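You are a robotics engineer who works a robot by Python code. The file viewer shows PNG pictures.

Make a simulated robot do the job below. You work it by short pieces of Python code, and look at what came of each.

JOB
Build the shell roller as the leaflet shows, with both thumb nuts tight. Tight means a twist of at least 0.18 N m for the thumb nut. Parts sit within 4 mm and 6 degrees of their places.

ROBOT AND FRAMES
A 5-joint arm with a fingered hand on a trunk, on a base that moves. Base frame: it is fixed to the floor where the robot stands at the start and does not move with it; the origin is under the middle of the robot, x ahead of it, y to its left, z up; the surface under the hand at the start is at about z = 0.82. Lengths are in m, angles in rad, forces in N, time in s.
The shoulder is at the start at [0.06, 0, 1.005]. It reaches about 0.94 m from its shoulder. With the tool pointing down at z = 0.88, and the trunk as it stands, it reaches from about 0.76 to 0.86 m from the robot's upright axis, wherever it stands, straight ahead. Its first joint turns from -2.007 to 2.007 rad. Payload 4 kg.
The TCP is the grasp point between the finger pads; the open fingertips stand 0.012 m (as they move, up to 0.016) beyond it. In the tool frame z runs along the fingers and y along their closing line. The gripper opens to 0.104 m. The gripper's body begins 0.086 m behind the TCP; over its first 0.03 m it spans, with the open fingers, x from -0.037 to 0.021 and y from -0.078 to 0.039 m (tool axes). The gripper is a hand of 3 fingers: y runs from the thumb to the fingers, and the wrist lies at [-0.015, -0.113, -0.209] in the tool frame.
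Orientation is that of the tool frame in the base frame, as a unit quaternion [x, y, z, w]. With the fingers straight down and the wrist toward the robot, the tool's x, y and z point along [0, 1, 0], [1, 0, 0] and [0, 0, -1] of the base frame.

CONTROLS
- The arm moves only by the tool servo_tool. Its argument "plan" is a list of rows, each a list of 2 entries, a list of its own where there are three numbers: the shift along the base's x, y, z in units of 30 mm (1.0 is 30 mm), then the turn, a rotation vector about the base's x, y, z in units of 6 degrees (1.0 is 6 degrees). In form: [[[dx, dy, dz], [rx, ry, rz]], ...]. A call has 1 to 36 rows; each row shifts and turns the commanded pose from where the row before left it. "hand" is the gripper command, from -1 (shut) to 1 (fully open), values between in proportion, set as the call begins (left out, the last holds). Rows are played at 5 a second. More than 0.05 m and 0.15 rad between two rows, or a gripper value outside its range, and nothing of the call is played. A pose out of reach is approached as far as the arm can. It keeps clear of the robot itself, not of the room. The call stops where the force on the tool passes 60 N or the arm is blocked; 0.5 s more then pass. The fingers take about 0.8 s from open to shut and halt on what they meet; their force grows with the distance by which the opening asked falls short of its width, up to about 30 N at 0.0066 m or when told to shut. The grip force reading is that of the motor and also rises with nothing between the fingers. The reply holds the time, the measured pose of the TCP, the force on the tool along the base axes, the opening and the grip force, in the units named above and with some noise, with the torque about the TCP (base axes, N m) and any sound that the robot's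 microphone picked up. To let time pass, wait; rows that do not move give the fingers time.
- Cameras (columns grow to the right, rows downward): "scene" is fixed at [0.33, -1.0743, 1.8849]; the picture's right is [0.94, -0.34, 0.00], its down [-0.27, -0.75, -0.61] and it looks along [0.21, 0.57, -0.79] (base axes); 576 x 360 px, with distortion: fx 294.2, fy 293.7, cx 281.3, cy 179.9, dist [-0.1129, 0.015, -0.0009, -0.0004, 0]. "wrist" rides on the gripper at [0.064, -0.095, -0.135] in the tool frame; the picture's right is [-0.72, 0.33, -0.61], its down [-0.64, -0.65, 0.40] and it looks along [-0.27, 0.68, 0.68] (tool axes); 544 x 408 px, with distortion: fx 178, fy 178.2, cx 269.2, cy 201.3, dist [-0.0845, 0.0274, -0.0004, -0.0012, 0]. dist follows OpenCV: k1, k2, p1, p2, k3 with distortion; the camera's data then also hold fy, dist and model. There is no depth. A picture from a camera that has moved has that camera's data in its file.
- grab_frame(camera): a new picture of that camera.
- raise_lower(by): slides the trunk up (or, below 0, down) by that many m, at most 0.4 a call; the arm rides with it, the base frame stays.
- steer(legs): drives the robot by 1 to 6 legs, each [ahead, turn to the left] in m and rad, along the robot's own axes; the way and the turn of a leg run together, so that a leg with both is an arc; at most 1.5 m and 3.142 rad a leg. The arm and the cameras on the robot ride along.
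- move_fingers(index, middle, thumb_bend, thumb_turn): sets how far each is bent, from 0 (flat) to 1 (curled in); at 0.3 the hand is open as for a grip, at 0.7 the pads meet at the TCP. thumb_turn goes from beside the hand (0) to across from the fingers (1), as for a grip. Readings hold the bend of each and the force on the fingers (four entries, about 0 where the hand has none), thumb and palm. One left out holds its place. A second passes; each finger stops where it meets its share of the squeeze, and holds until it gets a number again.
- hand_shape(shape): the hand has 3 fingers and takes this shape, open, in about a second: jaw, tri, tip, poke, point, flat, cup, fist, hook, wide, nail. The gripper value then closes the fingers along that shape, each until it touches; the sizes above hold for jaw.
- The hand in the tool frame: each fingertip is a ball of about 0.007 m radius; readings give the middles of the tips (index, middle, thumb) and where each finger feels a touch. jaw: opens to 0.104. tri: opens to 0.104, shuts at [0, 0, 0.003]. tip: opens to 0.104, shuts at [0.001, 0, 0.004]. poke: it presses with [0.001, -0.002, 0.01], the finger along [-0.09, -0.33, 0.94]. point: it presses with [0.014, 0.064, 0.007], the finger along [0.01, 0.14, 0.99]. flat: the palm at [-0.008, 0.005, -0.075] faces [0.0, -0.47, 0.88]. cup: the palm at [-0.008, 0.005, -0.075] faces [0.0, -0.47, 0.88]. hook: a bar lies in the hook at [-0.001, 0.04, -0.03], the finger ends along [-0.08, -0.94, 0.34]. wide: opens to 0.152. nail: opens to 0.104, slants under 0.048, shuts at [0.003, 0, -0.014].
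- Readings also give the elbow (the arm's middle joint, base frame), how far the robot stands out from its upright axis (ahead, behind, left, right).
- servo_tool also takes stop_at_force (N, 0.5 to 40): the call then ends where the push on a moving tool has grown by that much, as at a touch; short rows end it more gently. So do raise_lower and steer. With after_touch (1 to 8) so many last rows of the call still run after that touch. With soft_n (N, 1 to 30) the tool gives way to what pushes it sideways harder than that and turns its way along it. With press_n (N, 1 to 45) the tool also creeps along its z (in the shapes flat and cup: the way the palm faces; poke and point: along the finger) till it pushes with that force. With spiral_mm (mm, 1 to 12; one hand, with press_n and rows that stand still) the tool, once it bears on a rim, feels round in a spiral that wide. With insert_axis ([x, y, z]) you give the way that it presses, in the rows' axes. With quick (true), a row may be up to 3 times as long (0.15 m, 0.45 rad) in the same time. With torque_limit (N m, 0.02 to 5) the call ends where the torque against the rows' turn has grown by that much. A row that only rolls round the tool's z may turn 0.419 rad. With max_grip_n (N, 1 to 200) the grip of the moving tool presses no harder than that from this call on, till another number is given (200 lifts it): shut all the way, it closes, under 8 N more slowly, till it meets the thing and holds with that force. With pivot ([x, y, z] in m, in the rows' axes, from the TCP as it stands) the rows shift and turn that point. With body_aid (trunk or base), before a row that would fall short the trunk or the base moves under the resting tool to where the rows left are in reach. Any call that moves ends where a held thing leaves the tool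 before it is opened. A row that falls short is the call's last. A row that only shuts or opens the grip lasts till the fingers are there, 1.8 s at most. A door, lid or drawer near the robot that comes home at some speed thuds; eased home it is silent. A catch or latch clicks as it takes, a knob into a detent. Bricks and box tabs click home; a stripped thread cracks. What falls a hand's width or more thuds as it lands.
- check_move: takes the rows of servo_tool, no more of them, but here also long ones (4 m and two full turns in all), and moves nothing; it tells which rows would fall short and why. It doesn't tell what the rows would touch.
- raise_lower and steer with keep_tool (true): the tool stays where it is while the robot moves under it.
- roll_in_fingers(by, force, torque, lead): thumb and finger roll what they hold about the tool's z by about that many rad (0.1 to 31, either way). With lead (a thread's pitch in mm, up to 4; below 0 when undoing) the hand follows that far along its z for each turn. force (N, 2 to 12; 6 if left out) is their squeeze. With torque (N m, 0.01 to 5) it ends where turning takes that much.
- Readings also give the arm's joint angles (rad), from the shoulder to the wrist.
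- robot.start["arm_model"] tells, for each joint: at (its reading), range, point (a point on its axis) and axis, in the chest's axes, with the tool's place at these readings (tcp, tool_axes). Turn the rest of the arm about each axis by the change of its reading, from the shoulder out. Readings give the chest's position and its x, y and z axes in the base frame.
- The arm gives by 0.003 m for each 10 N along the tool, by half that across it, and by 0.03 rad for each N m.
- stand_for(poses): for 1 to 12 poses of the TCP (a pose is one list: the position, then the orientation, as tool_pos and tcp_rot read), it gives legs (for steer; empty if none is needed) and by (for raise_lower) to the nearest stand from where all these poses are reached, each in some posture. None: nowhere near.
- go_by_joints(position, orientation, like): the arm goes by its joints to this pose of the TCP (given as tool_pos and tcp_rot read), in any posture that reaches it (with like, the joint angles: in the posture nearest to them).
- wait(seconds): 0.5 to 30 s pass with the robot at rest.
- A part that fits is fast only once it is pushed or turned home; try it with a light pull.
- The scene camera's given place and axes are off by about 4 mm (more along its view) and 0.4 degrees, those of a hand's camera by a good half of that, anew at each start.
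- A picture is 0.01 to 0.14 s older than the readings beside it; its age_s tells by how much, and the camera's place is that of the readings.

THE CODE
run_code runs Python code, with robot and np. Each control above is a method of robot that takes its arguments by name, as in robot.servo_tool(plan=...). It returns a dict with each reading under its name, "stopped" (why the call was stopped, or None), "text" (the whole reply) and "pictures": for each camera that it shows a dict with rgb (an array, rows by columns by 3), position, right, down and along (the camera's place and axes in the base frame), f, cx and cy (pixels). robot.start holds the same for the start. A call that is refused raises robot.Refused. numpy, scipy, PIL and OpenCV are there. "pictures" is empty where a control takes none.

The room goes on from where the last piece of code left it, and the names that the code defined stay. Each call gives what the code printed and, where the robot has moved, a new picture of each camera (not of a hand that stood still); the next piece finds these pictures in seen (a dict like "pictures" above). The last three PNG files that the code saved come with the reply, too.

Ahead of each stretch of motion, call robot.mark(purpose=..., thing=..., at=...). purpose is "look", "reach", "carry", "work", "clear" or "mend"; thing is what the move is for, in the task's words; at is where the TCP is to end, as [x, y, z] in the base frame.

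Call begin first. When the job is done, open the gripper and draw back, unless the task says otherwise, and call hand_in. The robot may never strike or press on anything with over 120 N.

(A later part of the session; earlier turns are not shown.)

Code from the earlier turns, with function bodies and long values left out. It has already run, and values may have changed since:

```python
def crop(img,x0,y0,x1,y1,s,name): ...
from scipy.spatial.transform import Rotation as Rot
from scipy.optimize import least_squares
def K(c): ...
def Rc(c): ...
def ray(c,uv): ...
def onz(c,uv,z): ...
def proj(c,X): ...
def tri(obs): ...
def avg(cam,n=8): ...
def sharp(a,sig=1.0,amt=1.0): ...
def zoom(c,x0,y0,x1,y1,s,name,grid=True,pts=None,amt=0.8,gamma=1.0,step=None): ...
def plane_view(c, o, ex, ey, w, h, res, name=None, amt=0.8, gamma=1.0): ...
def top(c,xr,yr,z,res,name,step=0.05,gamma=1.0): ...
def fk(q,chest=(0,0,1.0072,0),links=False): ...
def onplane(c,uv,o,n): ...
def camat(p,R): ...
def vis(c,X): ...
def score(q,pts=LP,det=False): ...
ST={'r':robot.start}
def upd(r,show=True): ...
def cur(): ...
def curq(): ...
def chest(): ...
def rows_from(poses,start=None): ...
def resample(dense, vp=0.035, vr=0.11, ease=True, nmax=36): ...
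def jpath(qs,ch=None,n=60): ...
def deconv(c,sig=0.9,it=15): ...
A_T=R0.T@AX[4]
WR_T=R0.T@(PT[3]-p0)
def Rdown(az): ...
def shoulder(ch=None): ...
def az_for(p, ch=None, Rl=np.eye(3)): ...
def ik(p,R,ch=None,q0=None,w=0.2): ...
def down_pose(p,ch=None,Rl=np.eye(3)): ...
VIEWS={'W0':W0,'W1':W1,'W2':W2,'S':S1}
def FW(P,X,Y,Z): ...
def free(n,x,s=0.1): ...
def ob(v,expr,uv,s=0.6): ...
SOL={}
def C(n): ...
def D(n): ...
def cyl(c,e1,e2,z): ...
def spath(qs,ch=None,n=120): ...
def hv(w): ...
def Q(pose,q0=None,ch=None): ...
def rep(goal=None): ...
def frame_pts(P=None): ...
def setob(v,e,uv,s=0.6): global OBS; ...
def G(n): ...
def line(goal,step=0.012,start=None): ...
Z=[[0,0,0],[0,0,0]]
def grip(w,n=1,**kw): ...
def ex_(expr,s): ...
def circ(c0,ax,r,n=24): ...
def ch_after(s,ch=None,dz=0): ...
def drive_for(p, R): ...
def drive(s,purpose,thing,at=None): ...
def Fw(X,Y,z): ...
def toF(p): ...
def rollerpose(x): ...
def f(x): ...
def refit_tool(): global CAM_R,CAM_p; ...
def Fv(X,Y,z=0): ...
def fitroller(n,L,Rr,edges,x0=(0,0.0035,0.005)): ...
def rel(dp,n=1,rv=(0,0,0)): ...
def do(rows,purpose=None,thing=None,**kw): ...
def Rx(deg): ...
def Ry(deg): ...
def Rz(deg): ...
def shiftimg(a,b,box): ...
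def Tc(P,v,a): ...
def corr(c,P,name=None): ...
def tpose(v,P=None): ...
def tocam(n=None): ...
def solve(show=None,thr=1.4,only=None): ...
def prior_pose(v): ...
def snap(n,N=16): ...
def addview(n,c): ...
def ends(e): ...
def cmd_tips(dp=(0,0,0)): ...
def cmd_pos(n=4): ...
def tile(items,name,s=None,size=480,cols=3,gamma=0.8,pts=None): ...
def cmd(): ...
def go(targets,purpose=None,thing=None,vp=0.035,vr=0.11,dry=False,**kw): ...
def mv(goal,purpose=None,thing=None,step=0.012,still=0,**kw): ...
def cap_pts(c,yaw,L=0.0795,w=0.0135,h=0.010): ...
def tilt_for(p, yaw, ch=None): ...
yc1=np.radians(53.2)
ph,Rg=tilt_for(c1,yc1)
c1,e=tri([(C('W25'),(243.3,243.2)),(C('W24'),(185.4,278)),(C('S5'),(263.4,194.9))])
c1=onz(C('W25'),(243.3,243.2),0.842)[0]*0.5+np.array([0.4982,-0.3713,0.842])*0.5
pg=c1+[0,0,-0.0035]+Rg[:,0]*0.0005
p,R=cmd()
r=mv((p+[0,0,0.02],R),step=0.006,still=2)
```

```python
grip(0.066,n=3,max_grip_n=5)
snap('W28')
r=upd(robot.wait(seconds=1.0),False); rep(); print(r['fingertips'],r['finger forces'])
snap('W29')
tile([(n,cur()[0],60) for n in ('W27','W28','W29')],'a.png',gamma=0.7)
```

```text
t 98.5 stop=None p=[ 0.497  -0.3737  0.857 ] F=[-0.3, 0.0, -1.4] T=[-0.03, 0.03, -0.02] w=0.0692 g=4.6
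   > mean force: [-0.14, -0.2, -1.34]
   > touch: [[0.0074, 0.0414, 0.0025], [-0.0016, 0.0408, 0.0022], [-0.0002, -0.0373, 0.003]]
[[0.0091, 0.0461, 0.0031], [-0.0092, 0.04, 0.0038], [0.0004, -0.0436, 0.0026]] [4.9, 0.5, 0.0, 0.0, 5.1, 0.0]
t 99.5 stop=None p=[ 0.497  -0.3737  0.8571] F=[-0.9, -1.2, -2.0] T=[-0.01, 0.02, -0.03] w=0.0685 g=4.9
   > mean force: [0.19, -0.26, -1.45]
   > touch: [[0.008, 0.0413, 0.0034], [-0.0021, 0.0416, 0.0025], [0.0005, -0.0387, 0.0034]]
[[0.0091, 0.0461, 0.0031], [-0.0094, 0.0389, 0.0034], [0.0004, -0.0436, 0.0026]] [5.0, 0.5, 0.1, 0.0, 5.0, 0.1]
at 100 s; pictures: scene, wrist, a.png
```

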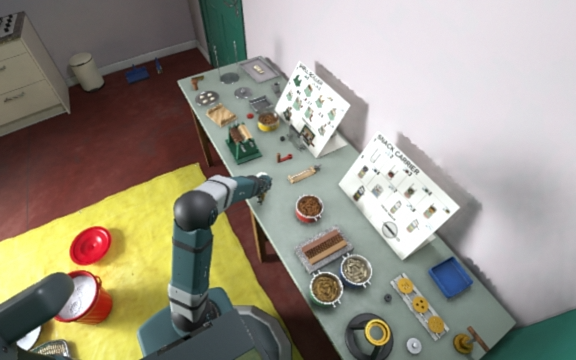

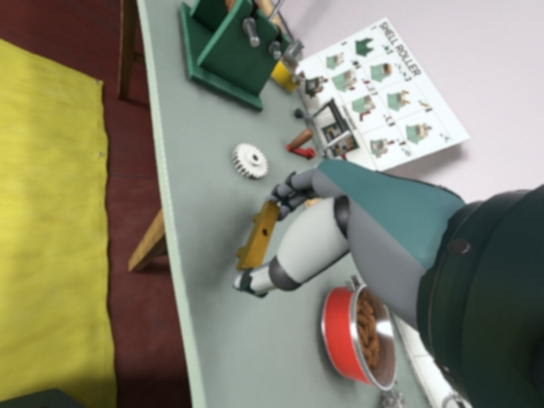

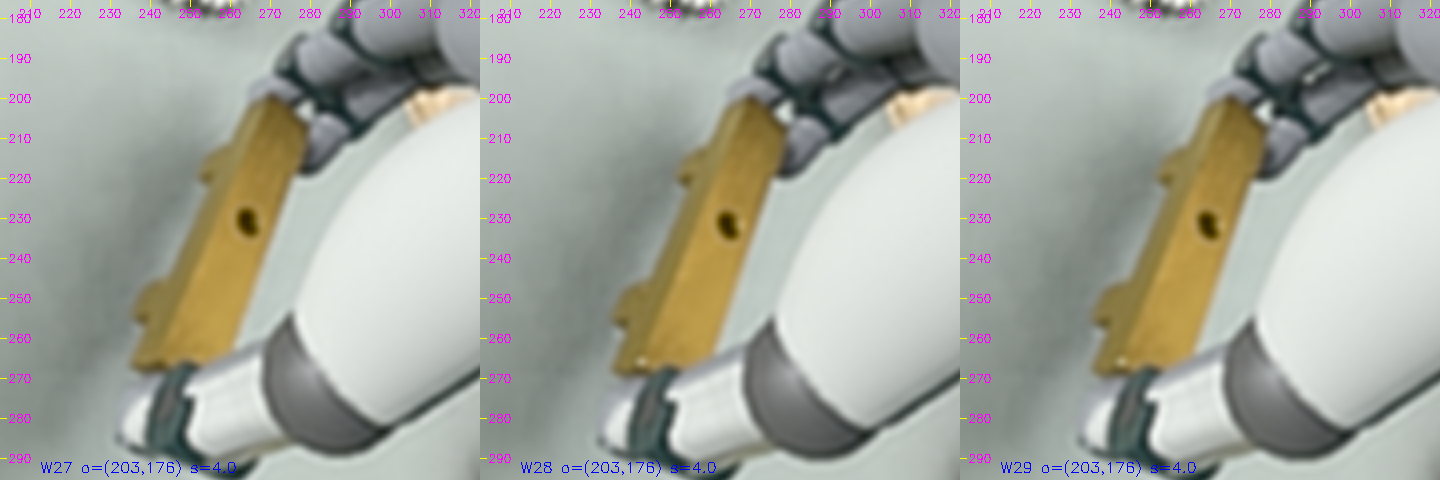

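```python
snap('W29',30)
CL,CW,CH=0.0792,0.0157,0.0105
def capmodel(x):  # local: x left, y along, z down (like the tool); origin at the hole's top
    return np.array(x[:3]),Rot.from_rotvec(x[3:6]).as_matrix()
def fitpts(ct,obs,x0,sig,lines=(),s=0.5):
    L=np.array([o[0] for o in obs],float); U=np.array([o[1] for o in obs],float)
    def f(x):
        c,R=capmodel(x); e=[((proj(ct,c+L@R.T)-U)/s).ravel(),(x-x0)/sig]
        for a,b,uv in lines:
            t=np.linspace(0,1,60)[:,None]; pp=proj(ct,c+(np.array(a)*(1-t)+np.array(b)*t)@R.T); i=np.argmin(np.linalg.norm(pp-uv,axis=1)); j=min(i,58); d=pp[j+1]-pp[j]; d/=np.linalg.norm(d); w=np.array(uv)-pp[j]; e.append([(d[0]*w[1]-d[1]*w[0])/s])
        return np.concatenate(e)
    r=least_squares(f,x0,x_scale=sig); sd=np.sqrt(np.diag(np.linalg.inv(r.jac.T@r.jac)))
    print('pos mm',(r.x[:3]*1000).round(1),'+-',(sd[:3]*1000).round(1),'rot deg',np.degrees(r.x[3:]).round(1),'+-',np.degrees(sd[3:]).round(1),'res',r.fun.round(1)); return r.x
def capbox(x):
    c,R=capmodel(x); return np.array([c+R@np.array([b*CW/2,a*CL/2,k*CH]) for a in(1,-1) for b in (1,-1) for k in (0,1)]+[c])
x0=np.array([0.003,0.0015,-0.004,0,0,-0.05]); sig=np.array([0.003,0.0008,0.0012,0.03,0.1,0.05])
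ct=tocam('W29')
xc=fitpts(ct,[((0,0,0),(264.3,231.6)),((CW/2,CL/2,0),(270.3,198.8)),((-CW/2,CL/2,0),(279.8,206.3)),((CW/2,-CL/2,CH),(235,268.3))],x0,sig,lines=[((-CW/2,CL/2,0),(-CW/2,-CL/2,0),(261,262))])
zoom(ct,225,185,295,285,13,'a.png',amt=0,gamma=0.7,pts=proj(ct,capbox(xc)),step=5)
```

```text
pos mm [ 2.7  2.  -4.8] +- [0.4 0.5 0.8] rot deg [-0.5  0.9 -3.8] +- [0.9 3.1 0.6] res [-0.6  0.6 -0.9 -1.2  0.8  1.2  0.1 -0.3 -0.1  0.6 -0.7 -0.3  0.2 -0.3  0.3]
at 100 s; pictures: a.png
```

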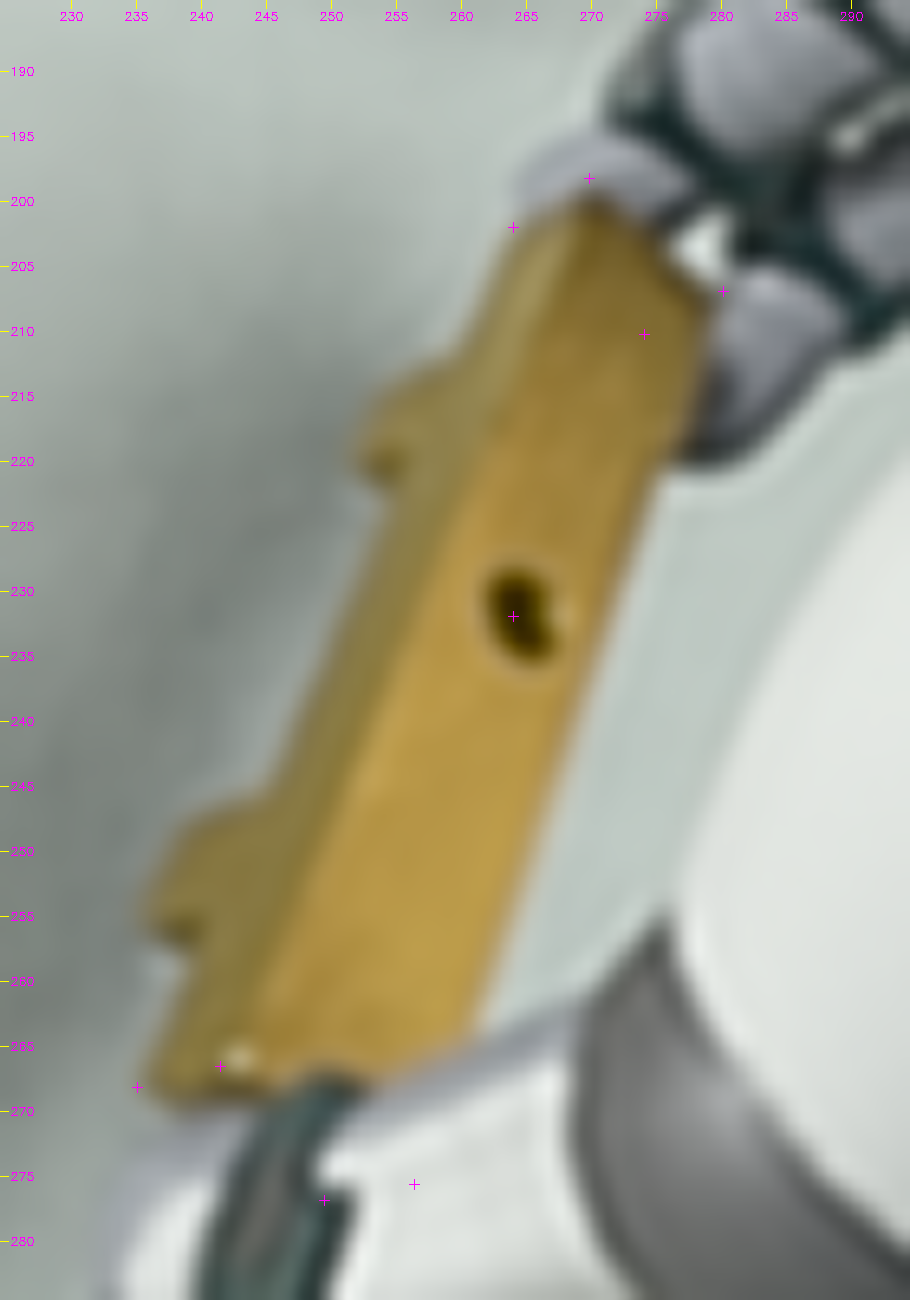

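```python
xc[4]=np.radians(1.8)
def feasible(p,R,ch=None,wy=1.0):
    # nearest orientation to R that the arm can hold at p; wy weighs the yaw error against the lean
    ch=chest() if ch is None else ch; s=shoulder(ch)
    def g(v):
        Rn=Rot.from_rotvec(v).as_matrix()@R; w=p+Rn@WR_T-s; a=Rn@A_T; w2=w[:2]/np.linalg.norm(w[:2]); return w2[0]*a[1]-w2[1]*a[0]
    r=least_squares(lambda v:np.r_[v*[1,1,wy],1000*g(v)],np.zeros(3)); return Rot.from_rotvec(r.x).as_matrix()@R,np.degrees(r.x)
def cap_goal(x,side,ztop,wy=0.7):
    c,Rc_=capmodel(x); R=Rdown(SOL['yaw'])@Rc_.T; h=Fw(0,side*(SOL['Yi']+SOL['Yo'])/2,ztop)
    Rn,v=feasible(h-R@c,R,wy=wy); return (h-Rn@c,Rn),v,(h-R@c,R)
_,_,(pg,Rg)=cap_goal(xc,-1,0.985); s=drive_for(pg,Rg); print(s)
p,R=cur()
go([(p+[0,0,0.03],R),down_pose([0.51,-0.39,1.0],Rl=Ry(-2))],'carry','bearing cap',vp=0.025)
drive(s*1.025,'carry','bearing cap')
g,v,_=cap_goal(xc,-1,0.985); print('off by deg',v,'drive left',drive_for(pg,Rg),ST['r']['finger forces'])
snap('W30')
```

```text
0.6777410148640906
t 101.6 stop=None p=[ 0.5098 -0.3897  1.0011] F=[1.1, -0.7, -0.8] T=[0.0, 0.02, 0.0] w=0.0703 g=4.4 err mm [-0.2  0.3  1.1] deg [-0.3 -0.2  0.2]
   > touch: [[0.008, 0.0422, 0.0029], [-0.0014, 0.0414, 0.0016], [0.0013, -0.0377, 0.0034]]
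t 105.6 stop=None p=[0.3694 0.2926 1.0002] F=[-0.1, 0.5, -2.0] T=[-0.02, -0.03, 0.01] w=0.0702 g=5.0
   > touch: [[0.0079, 0.0415, 0.0041], -, [0.0006, -0.0373, 0.0033]]
chest [ 0.0277 -0.1779  1.0064  1.7731]
off by deg [-0.5983  0.0123 -0.8282] drive left -0.014492462008654483 [4.5, 0.2, 0.0, 0.0, 4.4, 0.1]
at 106 s; pictures: scene, wrist
```

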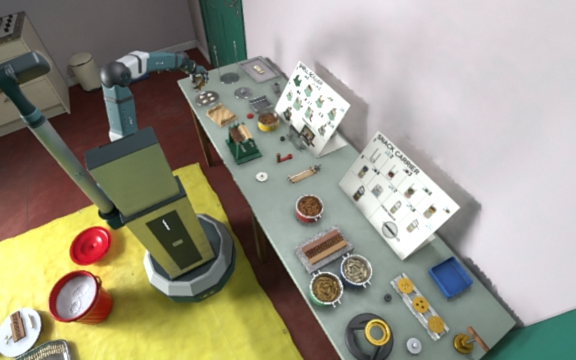

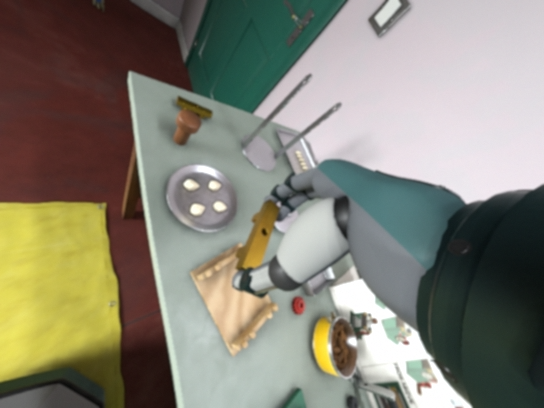

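```python
g,v,_=cap_goal(xc,-1,0.981)
go([down_pose([0.47,0.0,1.0]),(g[0]+[0,0.004,0.012],g[1]),g],'carry','bearing cap',vp=0.03)
snap('W31',24)
def capworld(n,x):
    tp,tR=tpose(n); c,R=capmodel(x); return toF(tp+np.array([c,c+R@[0,0,CH],c+R@[0,0.0215,0.0175],c+R@[0,-0.0215,0.0175]])@tR.T)
print(capworld('W31',xc))
ct=tocam('W31')
zoom(D('W31'),130,130,330,330,7,'a.png',amt=0,gamma=0.7,pts=np.r_[proj(ct,capbox(xc)),proj(C('W31'),frame_pts())])
```

```text
t 109.5 stop=None p=[ 0.4925 -0.1198  0.9746] F=[-0.8, -0.4, -1.5] T=[-0.01, 0.02, 0.0] w=0.0725 g=4.6 err mm [ 0.8 -1.7 -1.7] deg [-0.2 -0.2  0.1]
   > touch: [[0.0083, 0.0416, 0.0036], -, [0.002, -0.0388, 0.0031]]
[[ 0.0003 -0.0625  0.9798]
 [ 0.0003 -0.0626  0.9693]
 [ 0.0218 -0.063   0.9624]
 [-0.0212 -0.0624  0.9623]]
at 110 s; pictures: scene, wrist, a.png
```

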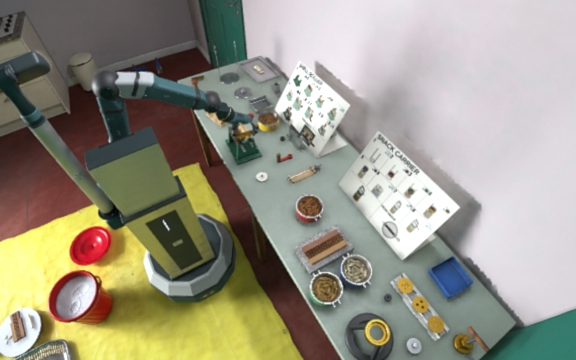

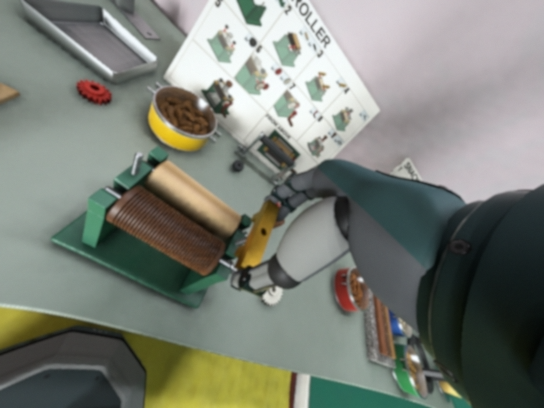

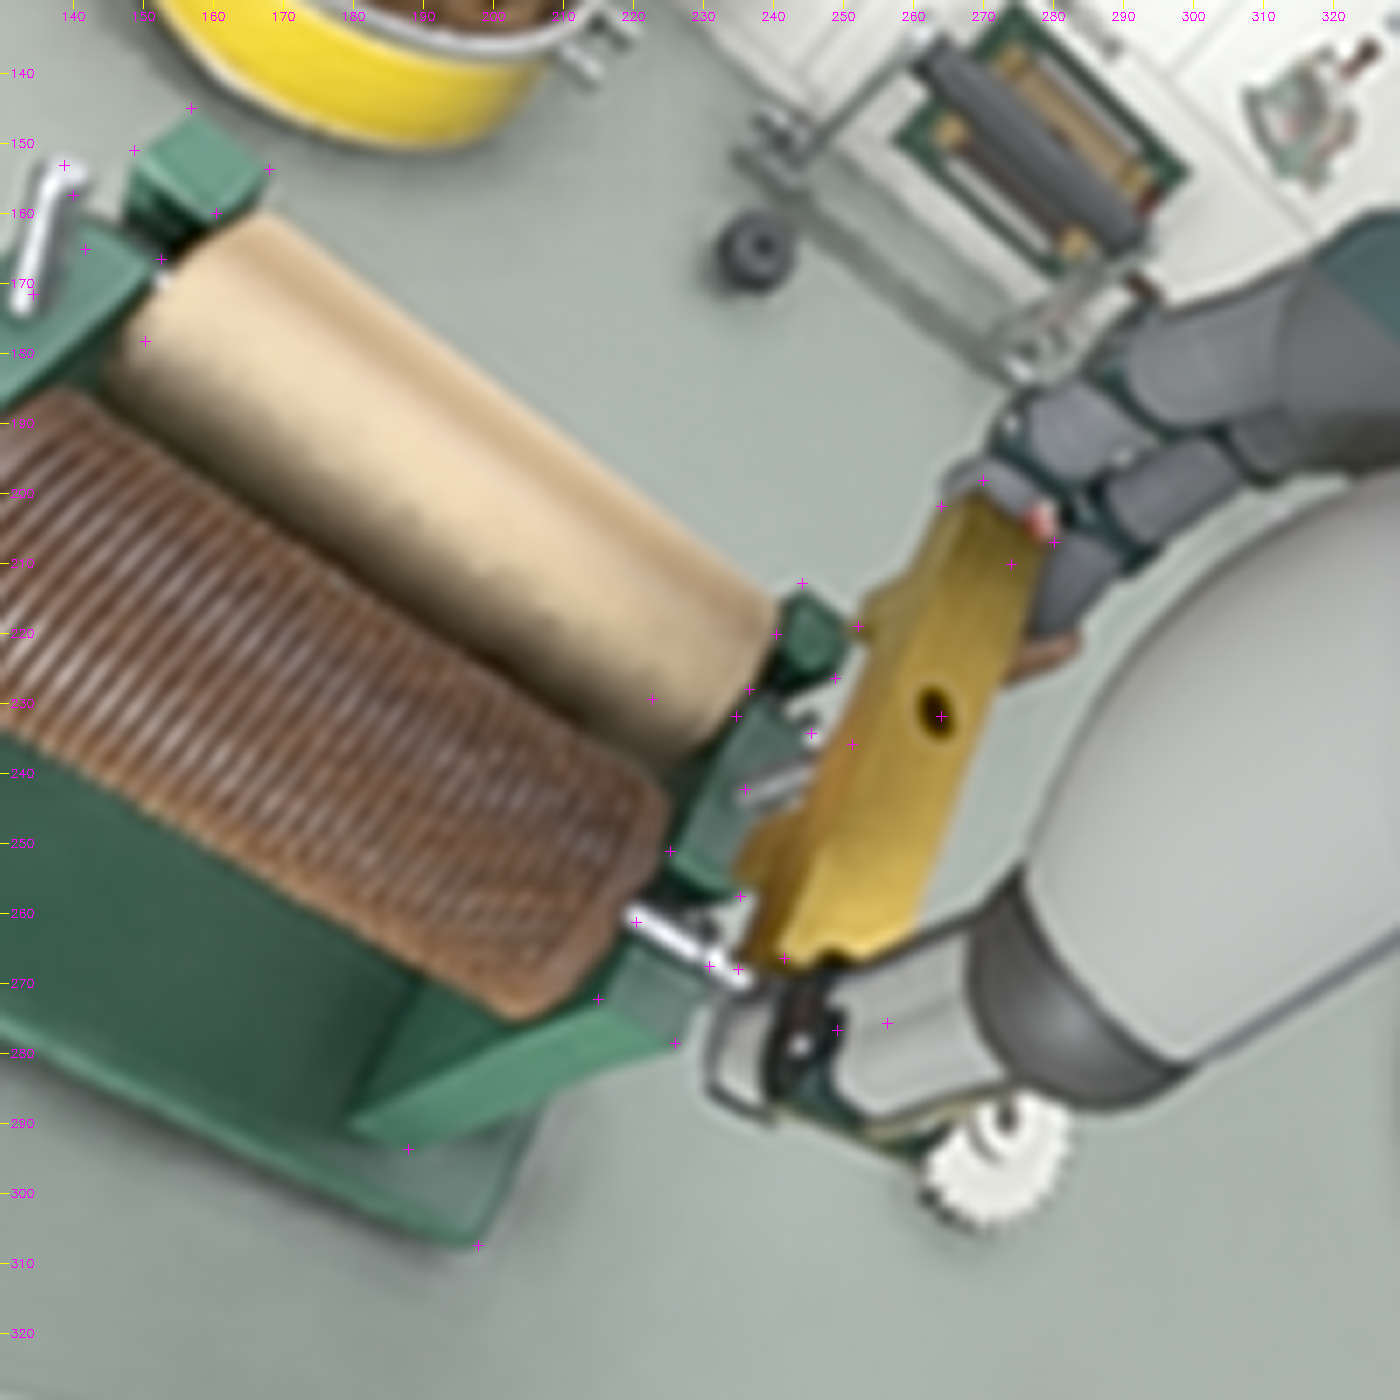

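```python
for e,uv in [('F(0,(Yi+Yo)/2,Hs)',(139,153.8)),('F(Xt,Yo,H)',(157,145.5)),('F(Xt,Yi,H)',(168,154)),('F(-Xt,-Yi,H)',(215,272.5)),('F(-Xt,-Yo,H)',(226.3,279)),('F(0,-(Yi+Yo)/2,H)',(236,242.8)),('F(Xt,-Yi,H)',(244,213.5)),('G("n1")',(238.4,164.4))]: setob('W31',e,uv)
solve(only=['W31'])
xc2=fitpts(ct,[((0,0,0),(263.2,231.2)),((CW/2,CL/2,0),(269.3,198.8)),((CW/2,-CL/2,CH),(234.8,267.5)),((CW/2,-CL/2,0),(240.7,265.5))],xc,np.array([0.002,0.0006,0.0008,0.02,0.05,0.03]),lines=[((-CW/2,CL/2,0),(-CW/2,-CL/2,0),(260,262)),((-CW/2,CL/2,0),(-CW/2,-CL/2,0),(272.3,227))])
w=capworld('W31',xc2); print(w)
tp,tR=tpose('W31'); print('cmd-true',cmd_pos()-tp)
err=np.array([0,-(SOL['Yi']+SOL['Yo'])/2])-w[1,:2]; print(err)
goal=tp+Fv(*err,-0.005)
r=mv((goal,cur()[1]),'carry','bearing cap',step=0.003,still=1)
p,R=cur(); c,Rr=capmodel(xc2); print('hole bottom now',toF(p+R@(c+Rr@[0,0,CH])))
r=do([Z]*3,'work','bearing cap',press_n=3,spiral_mm=3,insert_axis=[0,0,-1])
snap('W32'); zoom(D('W32'),190,160,330,310,9,'a.png',amt=0,gamma=0.7,pts=proj(C('W32'),frame_pts()))
```

```text
rms 0.16 extra [-1.2  0.1 -0.2  0.5 -1.  -1. ]
W31x=0.0002(0.3), W31rx=0.0000(1.4), W31y=0.0003(0.2), W31ry=-0.0001(1.4), W31z=0.0002(0.4), W31rz=-0.0000(1.3)
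pos mm [ 3.4  2.2 -4.4] +- [0.3 0.4 0.6] rot deg [ 0.4  0.5 -3.2] +- [0.7 1.9 0.5] res [ 0.3  0.6 -0.2 -1.  -0.9 -0.1  0.1  0.1  0.3  0.3  0.5  0.7 -0.5  0.3  0.5  0.5]
[[ 0.0007 -0.0616  0.9796]
 [ 0.0005 -0.0619  0.9691]
 [ 0.0219 -0.0627  0.9618]
 [-0.021  -0.0617  0.9624]]
cmd-true [-0.0003  0.0019  0.0013]
[-0.0005  0.0012]
t 110.5 stop=None p=[ 0.4939 -0.1187  0.9692] F=[-0.2, -0.4, -1.0] T=[-0.01, 0.02, -0.05] w=0.0718 g=4.8 err mm [ 2.2 -0.3 -1.1] deg [ 0.2 -0.1 -0.1]
   > touch: [[0.0089, 0.042, 0.0038], -, [0.0011, -0.0379, 0.0031]]
hole bottom now [ 0.0022 -0.0613  0.963 ]
t 132.8 stop=None p=[ 0.4895 -0.1206  0.938 ] F=[0.0, 0.3, 1.5] T=[0.05, 0.0, 0.0] w=0.0714 g=4.6
   > mean force: [-0.55, 0.23, 0.09]
   > touch: [[0.0094, 0.0432, 0.004], -, [0.0, -0.0372, 0.0046]]
   > the tool went since the first touch: [-0.0021, -0.0014, -0.002]
   F-frame [-0.0047 -0.0657  0.938 ] tips [[0.008, 0.0477, 0.0038], [-0.0094, 0.0389, 0.0034], [-0.0012, -0.0406, 0.0031]] [4.2, 0.0, 0.0, 0.1, 3.3, 0.1]
at 133 s; pictures: scene, wrist, a.png
```

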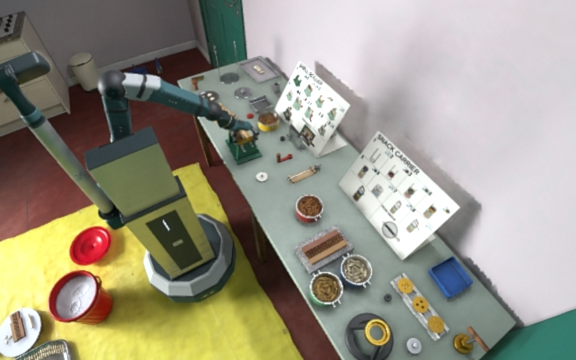

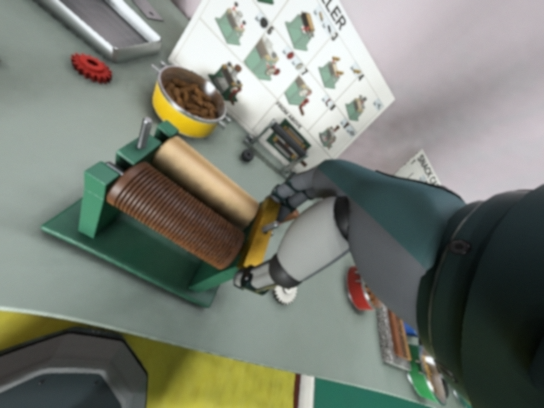

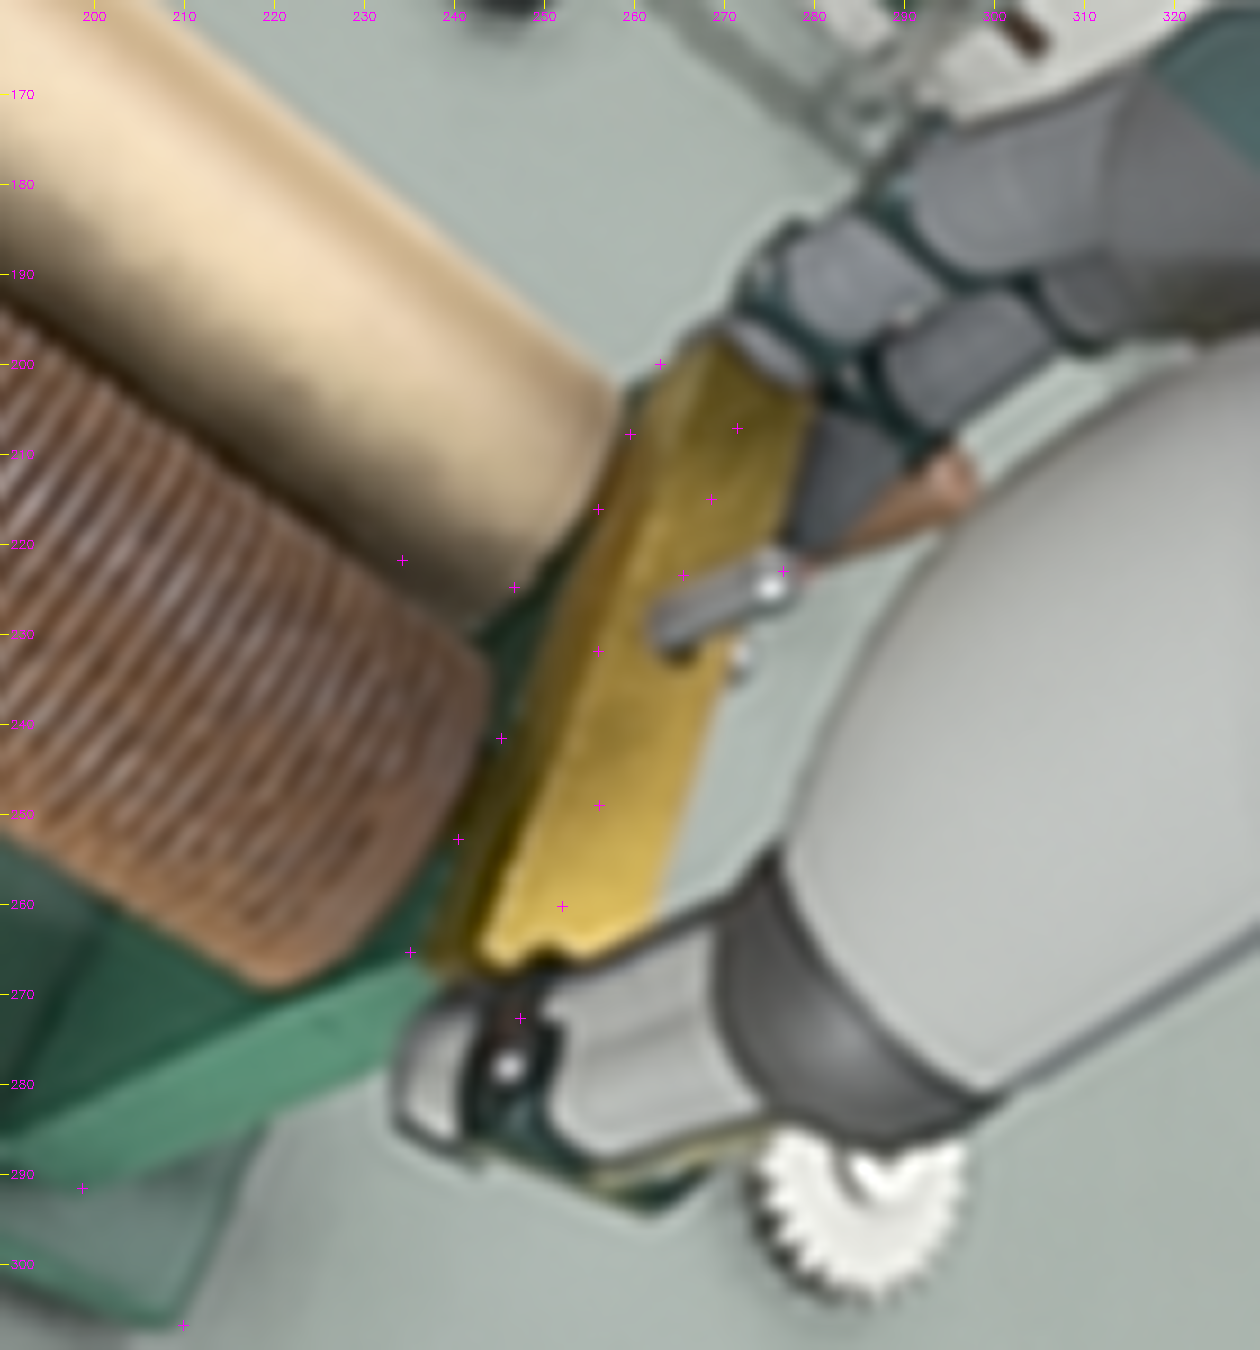

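```python
ct=tocam('W32')
xc3=fitpts(ct,[((0,0,0),(263.8,229.8)),((CW/2,CL/2,0),(269.3,196.3)),((CW/2,-CL/2,CH),(236.5,268)),((CW/2,-CL/2,0),(242.3,266))],xc2,np.array([0.002,0.002,0.001,0.02,0.05,0.04]),lines=[((-CW/2,CL/2,0),(-CW/2,-CL/2,0),(262,260)),((-CW/2,CL/2,0),(-CW/2,-CL/2,0),(279.3,205))])
w=capworld('W32',xc3); print(w,np.degrees(np.arctan2(*(w[2]-w[3])[[1,0]])))
print('stud',proj(C('W32'),[Fw(0,-0.0608,0.9613),Fw(0,-0.0608,0.9415)]))
```

```text
pos mm [ 3.6  3.  -5.2] +- [0.4 0.5 0.8] rot deg [-0.7 -0.3 -5.7] +- [0.8 1.9 0.5] res [ 0.3  1.2 -1.   0.2 -0.6 -0.8  0.3 -0.3  0.1  0.4 -0.8 -0.9 -0.3 -1.1  0.4  0.2]
[[-0.0012 -0.062   0.9427]
 [-0.0011 -0.0625  0.9322]
 [ 0.0204 -0.0625  0.9253]
 [-0.0226 -0.0632  0.9251]] 1.0237469148174208
stud [[276.5391 223.0002]
 [262.6166 229.0593]]
at 133 s; pictures: none, as the robot has not moved
```

```python
p,R=cur()
robot.mark(purpose='clear',thing='bearing cap',at=list(map(float,p+[0,0,0.07])))
grip(0.097)
go([(p+[0,0,0.035],R),down_pose([p[0]-0.005,p[1]+0.01,1.01])],vp=0.03)
snap('W33')
X=[0.375,0.635,0.842]
tile([('W30',X,30),('W6',[0.39,0.63,0.842],40),('S',X,12),('W33',Fw(0,-0.06,0.94),50),('W30',[0.35,0.53,0.87],30),('S',[0.35,0.53,0.87],12)],'a.png')
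```

```text
t 134.0 stop=None p=[ 0.4905 -0.1209  0.9369] F=[-0.3, -0.1, 0.6] T=[0.04, -0.04, 0.01] w=0.0960 g=0.0
   > mean force: [0.59, 0.21, 0.32]
[[0.0091, 0.0556, 0.0037], [-0.0082, 0.055, 0.0039], [-0.0003, -0.0568, 0.0036]] [0.0, 0.1, 0.0, 0.1, 0.0, 0.1]
t 135.1 stop=None p=[ 0.485  -0.1103  1.0108] F=[0.2, -0.9, -0.1] T=[0.0, -0.01, 0.04] w=0.0958 g=0.1 err mm [0.5 0.3 0.8] deg [ 0.2 -0.  -0.1]
at 135 s; pictures: scene, wrist, a.png
```

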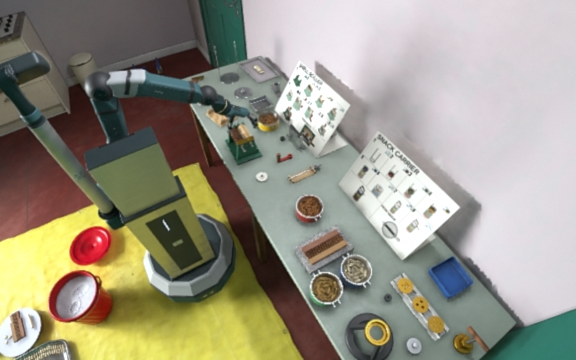

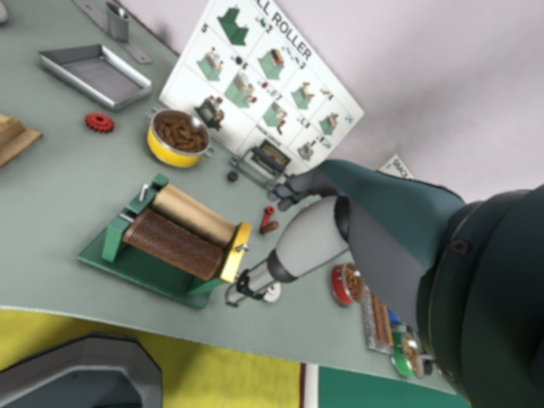

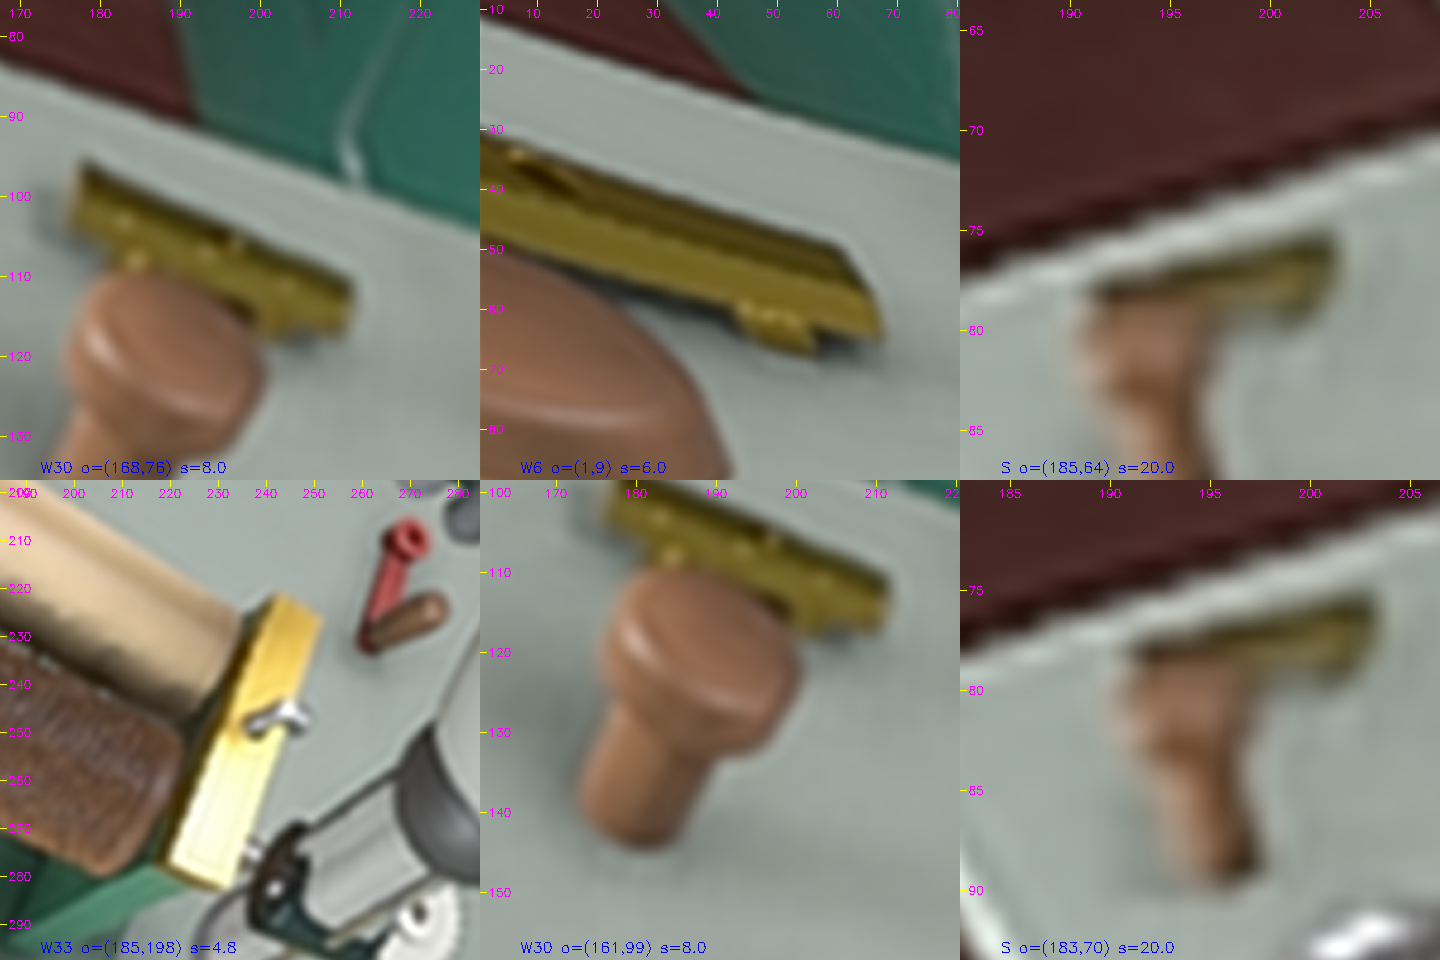

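```python
a=onz(C('W30'),[(211.7,110.3),(177.3,95.2),(196.3,105.3)],0.842); b=onz(C('W6'),[(60.5,49.3),(1,29.7),(11.5,38)],0.842); print(a,b)
for q_ in (a,b): d=q_[0]-q_[1]; print(np.degrees(np.arctan2(d[1],d[0])),np.linalg.norm(d))
print('plunger',tri([(C('W30'),(189.5,117.5)),(C('S'),(193.5,80))]),onz(C('W30'),(178.5,139.5),0.825))
print('edge',onz(C('W30'),[(167,83),(227,103)],0.825))
```

```text
[[0.4094 0.6405 0.842 ]
 [0.3297 0.6411 0.842 ]
 [0.3714 0.6349 0.842 ]] [[0.4103 0.64   0.842 ]
 [0.3677 0.6412 0.842 ]
 [0.3708 0.6328 0.842 ]]
-0.39862232803119046 0.07964229700811107
-1.6312404280632717 0.04255439271454709
plunger (array([0.3458, 0.5535, 0.8734]), [array([ 0.2, -0.1]), array([-0. ,  0.1])]) [[0.3395 0.5347 0.825 ]]
edge [[0.311  0.6888 0.825 ]
 [0.4682 0.7215 0.825 ]]
at 135 s; pictures: none, as the robot has not moved
```

```python
c2=np.array([0.3703,0.633,0.842]); yc2=np.radians(-0.8)
def arc_end(s,th,ch=None):
    ch=(chest() if ch is None else ch).copy(); k=np.sinc(th/2/np.pi); ch[0]+=s*k*np.cos(ch[3]+th/2); ch[1]+=s*k*np.sin(ch[3]+th/2); ch[3]+=th; return ch
def arc_for(p,R,th):
    from scipy.optimize import brentq
    w=np.array(p)+R@WR_T; a=R@A_T; n=np.array([-a[1],a[0],0])
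    return brentq(lambda s:(w-shoulder(arc_end(s,th)))@n,-1.6,1.6)
def drive(s,purpose,thing,th=0.0):
    p,R=cur(); c0=chest(); c1_=arc_end(s,th); at=np.r_[c1_[:2],0]+Rz(np.degrees(th))@(p-np.r_[c0[:2],0])
    robot.mark(purpose=purpose,thing=thing,at=list(map(float,at)))
    r=upd(robot.steer(legs=[[float(s),float(th)]]),False); rep(); print('chest',chest(),'planned',c1_); return r
th=-0.02; s=arc_for(c2,Rdown(yc2),th); print(s)
drive(s,'reach','second bearing cap',th)
ph,Rg=tilt_for(c2,yc2); print(ph)
snap('W34')
go([(c2+[0.0,0.0,0.035],Rg)],'reach','second bearing cap',vp=0.028)
snap('W35'); zoom(D('W35'),170,150,380,350,6,'a.png',amt=0,gamma=0.8,pts=proj(C('W35'),cap_pts(c2,yc2,w=0.0157)))
```

```text
0.7588730969024764
t 139.3 stop=None p=[0.3408 0.6504 1.0082] F=[-0.2, -0.3, 1.0] T=[0.02, 0.0, 0.02] w=0.0958 g=0.0
chest [-0.1193  0.5933  1.007   1.745 ] planned [-0.1177  0.5659  1.0075  1.7529]
-2.177252869428469
t 142.1 stop=None p=[0.3713 0.6348 0.8781] F=[-0.2, 0.6, 0.0] T=[-0.04, -0.01, 0.02] w=0.0958 g=0.1 err mm [1.  1.8 1.1] deg [-0.2  0.2  0.2]
at 142 s; pictures: scene, wrist, a.png
```

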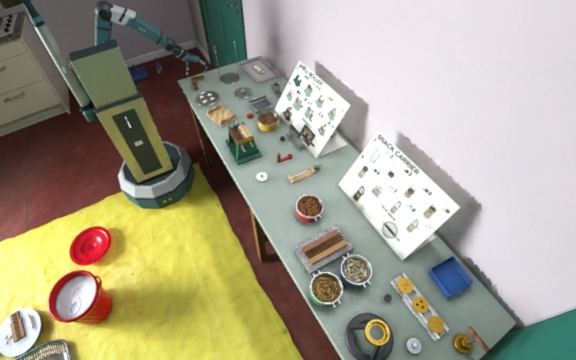

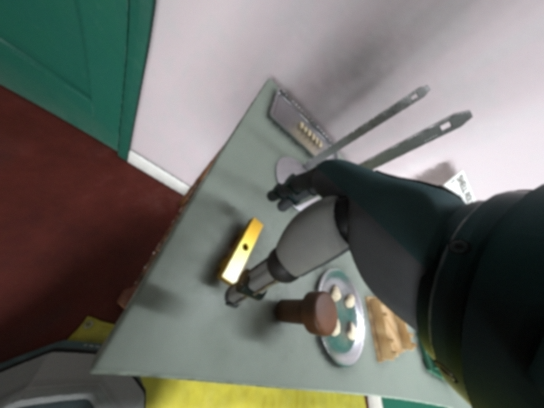

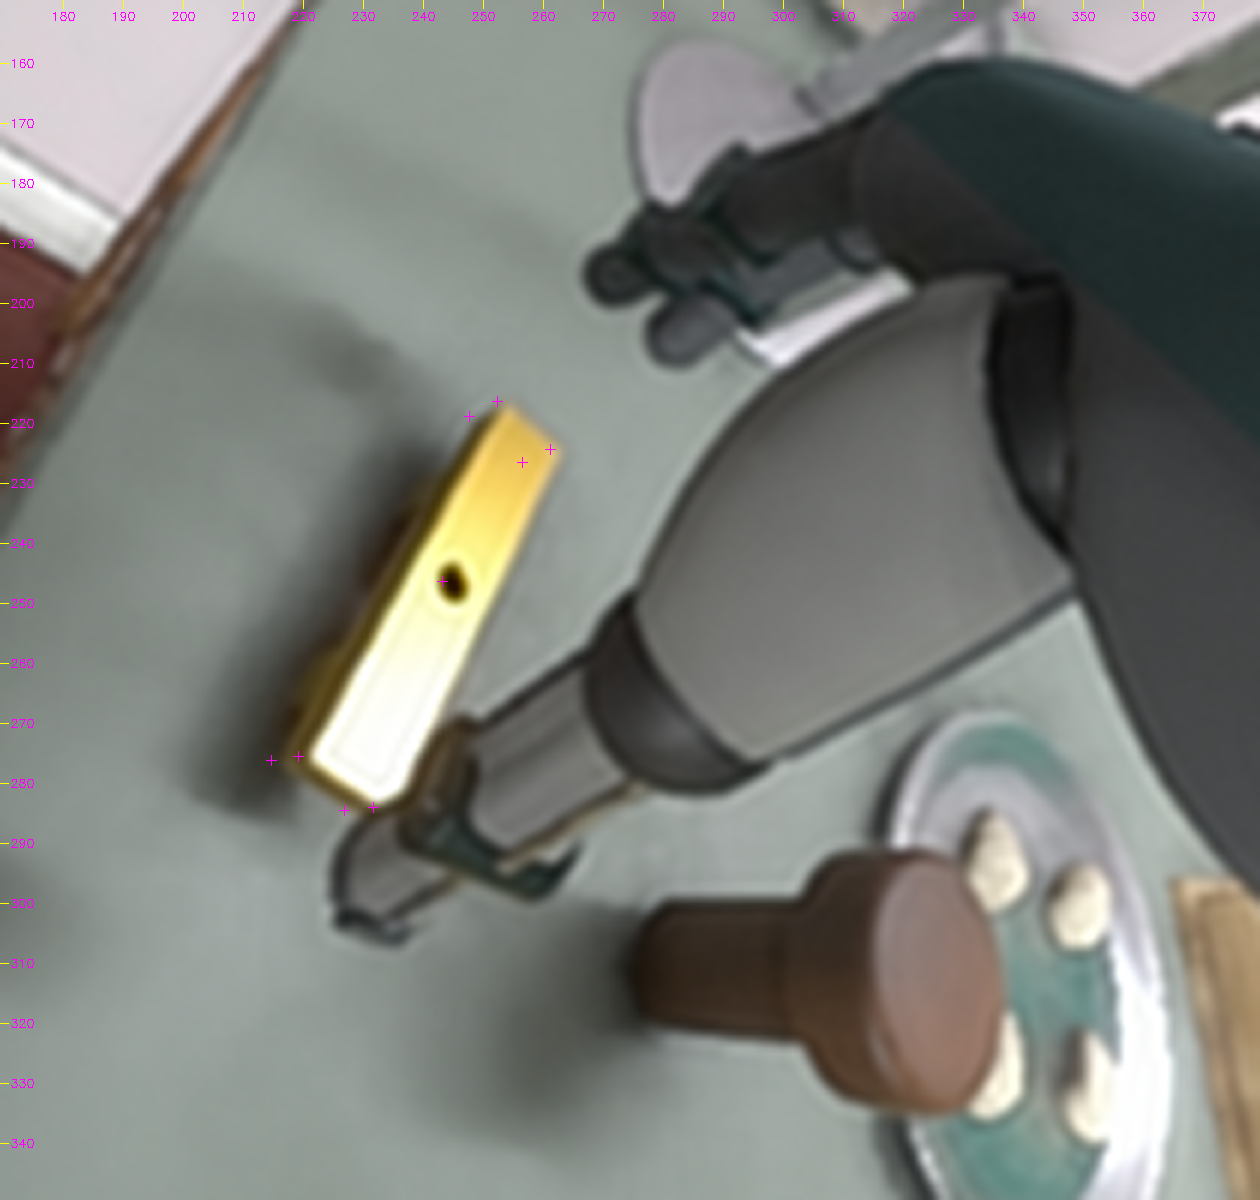

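```python
def blob(n,uv,r=4,dark=True):
    a=VIEWS[n]['rgbf'].mean(2); uv=np.array(uv,float)
    for it in range(4):
        x0,y0=int(round(uv[0]))-r-1,int(round(uv[1]))-r-1; w=a[y0:y0+2*r+3,x0:x0+2*r+3]; gx,gy=np.meshgrid(np.arange(w.shape[1])+x0,np.arange(w.shape[0])+y0)
        m=np.hypot(gx-uv[0],gy-uv[1])<=r+.5; w=-w if dark else w; t=(w[m].max()+np.percentile(w[m],25))/2; k=np.clip(w-t,0,None)*m
        uv=np.array([(k*gx).sum(),(k*gy).sum()])/k.sum()
    return uv
u34=blob('W34',proj(C('W34'),c2)[0]+[1,0],3); u35=blob('W35',(244.9,246.6),4); print(u34,proj(C('W34'),c2),u35)
X,e=tri([(C('W34'),u34),(C('W35'),u35),(C('W30'),(196.3,105.3)),(C('W6'),(11.5,38))]); print(X,e)
a=onz(C('W35'),[(253.8,216.3),(263,224.5),(221,275.5),(233.5,283.5),u35],0.8425); print(a); d=a[:2].mean(0)-a[2:4].mean(0); print(np.degrees(np.arctan2(d[1],d[0])),np.linalg.norm(d))
c2=a[4]; yc2=np.arctan2(d[1],d[0]); ph,Rg=tilt_for(c2,yc2); print(ph)
pg=c2+[0,0,-0.004]-Rg[:,0]*0.001
r=mv((pg,Rg),'reach','second bearing cap',step=0.008,stop_at_force=4); print(r['fingertips'])
p,R=cur(); print('cap in tool',R.T@(c2-p))
snap('W36')
```

```text
[220.0345 253.4782] [[219.2156 253.6644]] [244.9981 246.7718]
[0.3706 0.6319 0.8435] [array([0.1, 0.2]), array([-0.2, -0.3]), array([-0.1,  0.3]), array([-0.6, -0.8])]
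[[0.4114 0.6389 0.8425]
 [0.4111 0.6226 0.8425]
 [0.3314 0.6401 0.8425]
 [0.3317 0.6245 0.8425]
 [0.371  0.6311 0.8425]]
-1.1357606732381929 0.07973852481263827
-2.0829955801231907
t 144.2 stop=None p=[0.3707 0.631  0.8387] F=[-0.1, 0.4, 0.1] T=[-0.01, 0.02, 0.02] w=0.0958 g=0.0 err mm [-0.3  0.9  0.2] deg [-0.1 -0.3 -0.2]
[[0.0091, 0.0556, 0.0037], [-0.0091, 0.0556, 0.004], [-0.0003, -0.0568, 0.0036]]
cap in tool [-0.      0.0003 -0.0038]
at 144 s; pictures: scene, wrist
```

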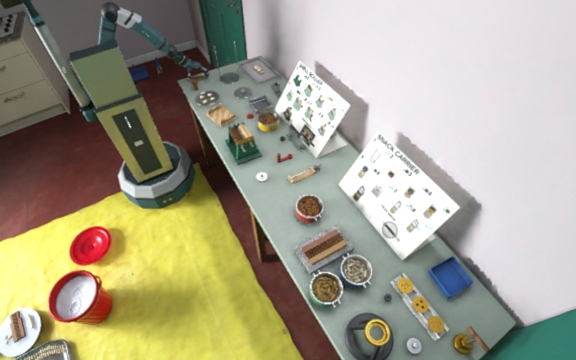

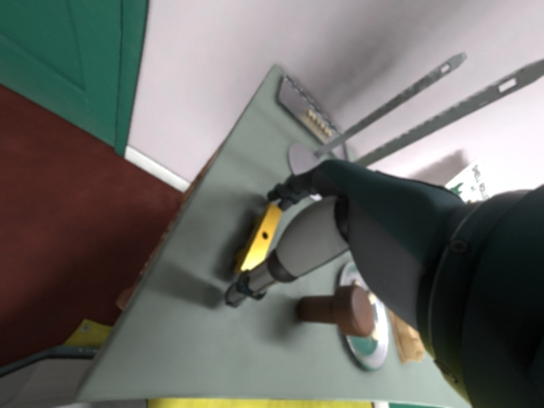

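```python
r=grip(0.068,n=5,max_grip_n=5)
ff=r['finger forces']
if ff[4]>3:
    p,R=cmd(); r=mv((p+[0,0,0.02],R),'carry','second bearing cap',step=0.006,still=2); print(r['fingertips'],r['finger forces'])
snap('W37',24); zoom(tocam('W37'),225,185,295,285,13,'a.png',amt=0,gamma=0.7,step=5)
```

```text
t 146.5 stop=None p=[0.3708 0.6309 0.8385] F=[0.5, -0.4, 0.1] T=[0.02, -0.01, -0.04] w=0.0758 g=4.8
   > mean force: [0.11, -0.1, -0.09]
   > touch: [[0.0083, 0.0414, 0.0042], [-0.0037, 0.0414, 0.0049], [0.0004, -0.0397, 0.003]]
[[0.0089, 0.0448, 0.0041], [-0.0093, 0.0425, 0.0039], [-0.0006, -0.0445, 0.0033]] [3.6, 0.9, 0.0, 0.0, 4.5, 0.1]
t 147.8 stop=None p=[0.37   0.6306 0.8577] F=[-0.7, -0.4, -1.5] T=[0.0, -0.03, -0.04] w=0.0753 g=4.8 err mm [-0.3 -0.  -0.7] deg [0. 0. 0.]
   > mean force: [-0.11, -0.04, -1.6]
   > touch: [[0.0082, 0.0399, 0.0038], [-0.0045, 0.0408, 0.0042], [0.0017, -0.0393, 0.0027]]
[[0.0089, 0.0448, 0.0041], [-0.0093, 0.0425, 0.0039], [-0.0006, -0.0445, 0.0033]] [3.7, 0.9, 0.0, 0.0, 4.4, 0.0]
at 148 s; pictures: scene, wrist, a.png
```

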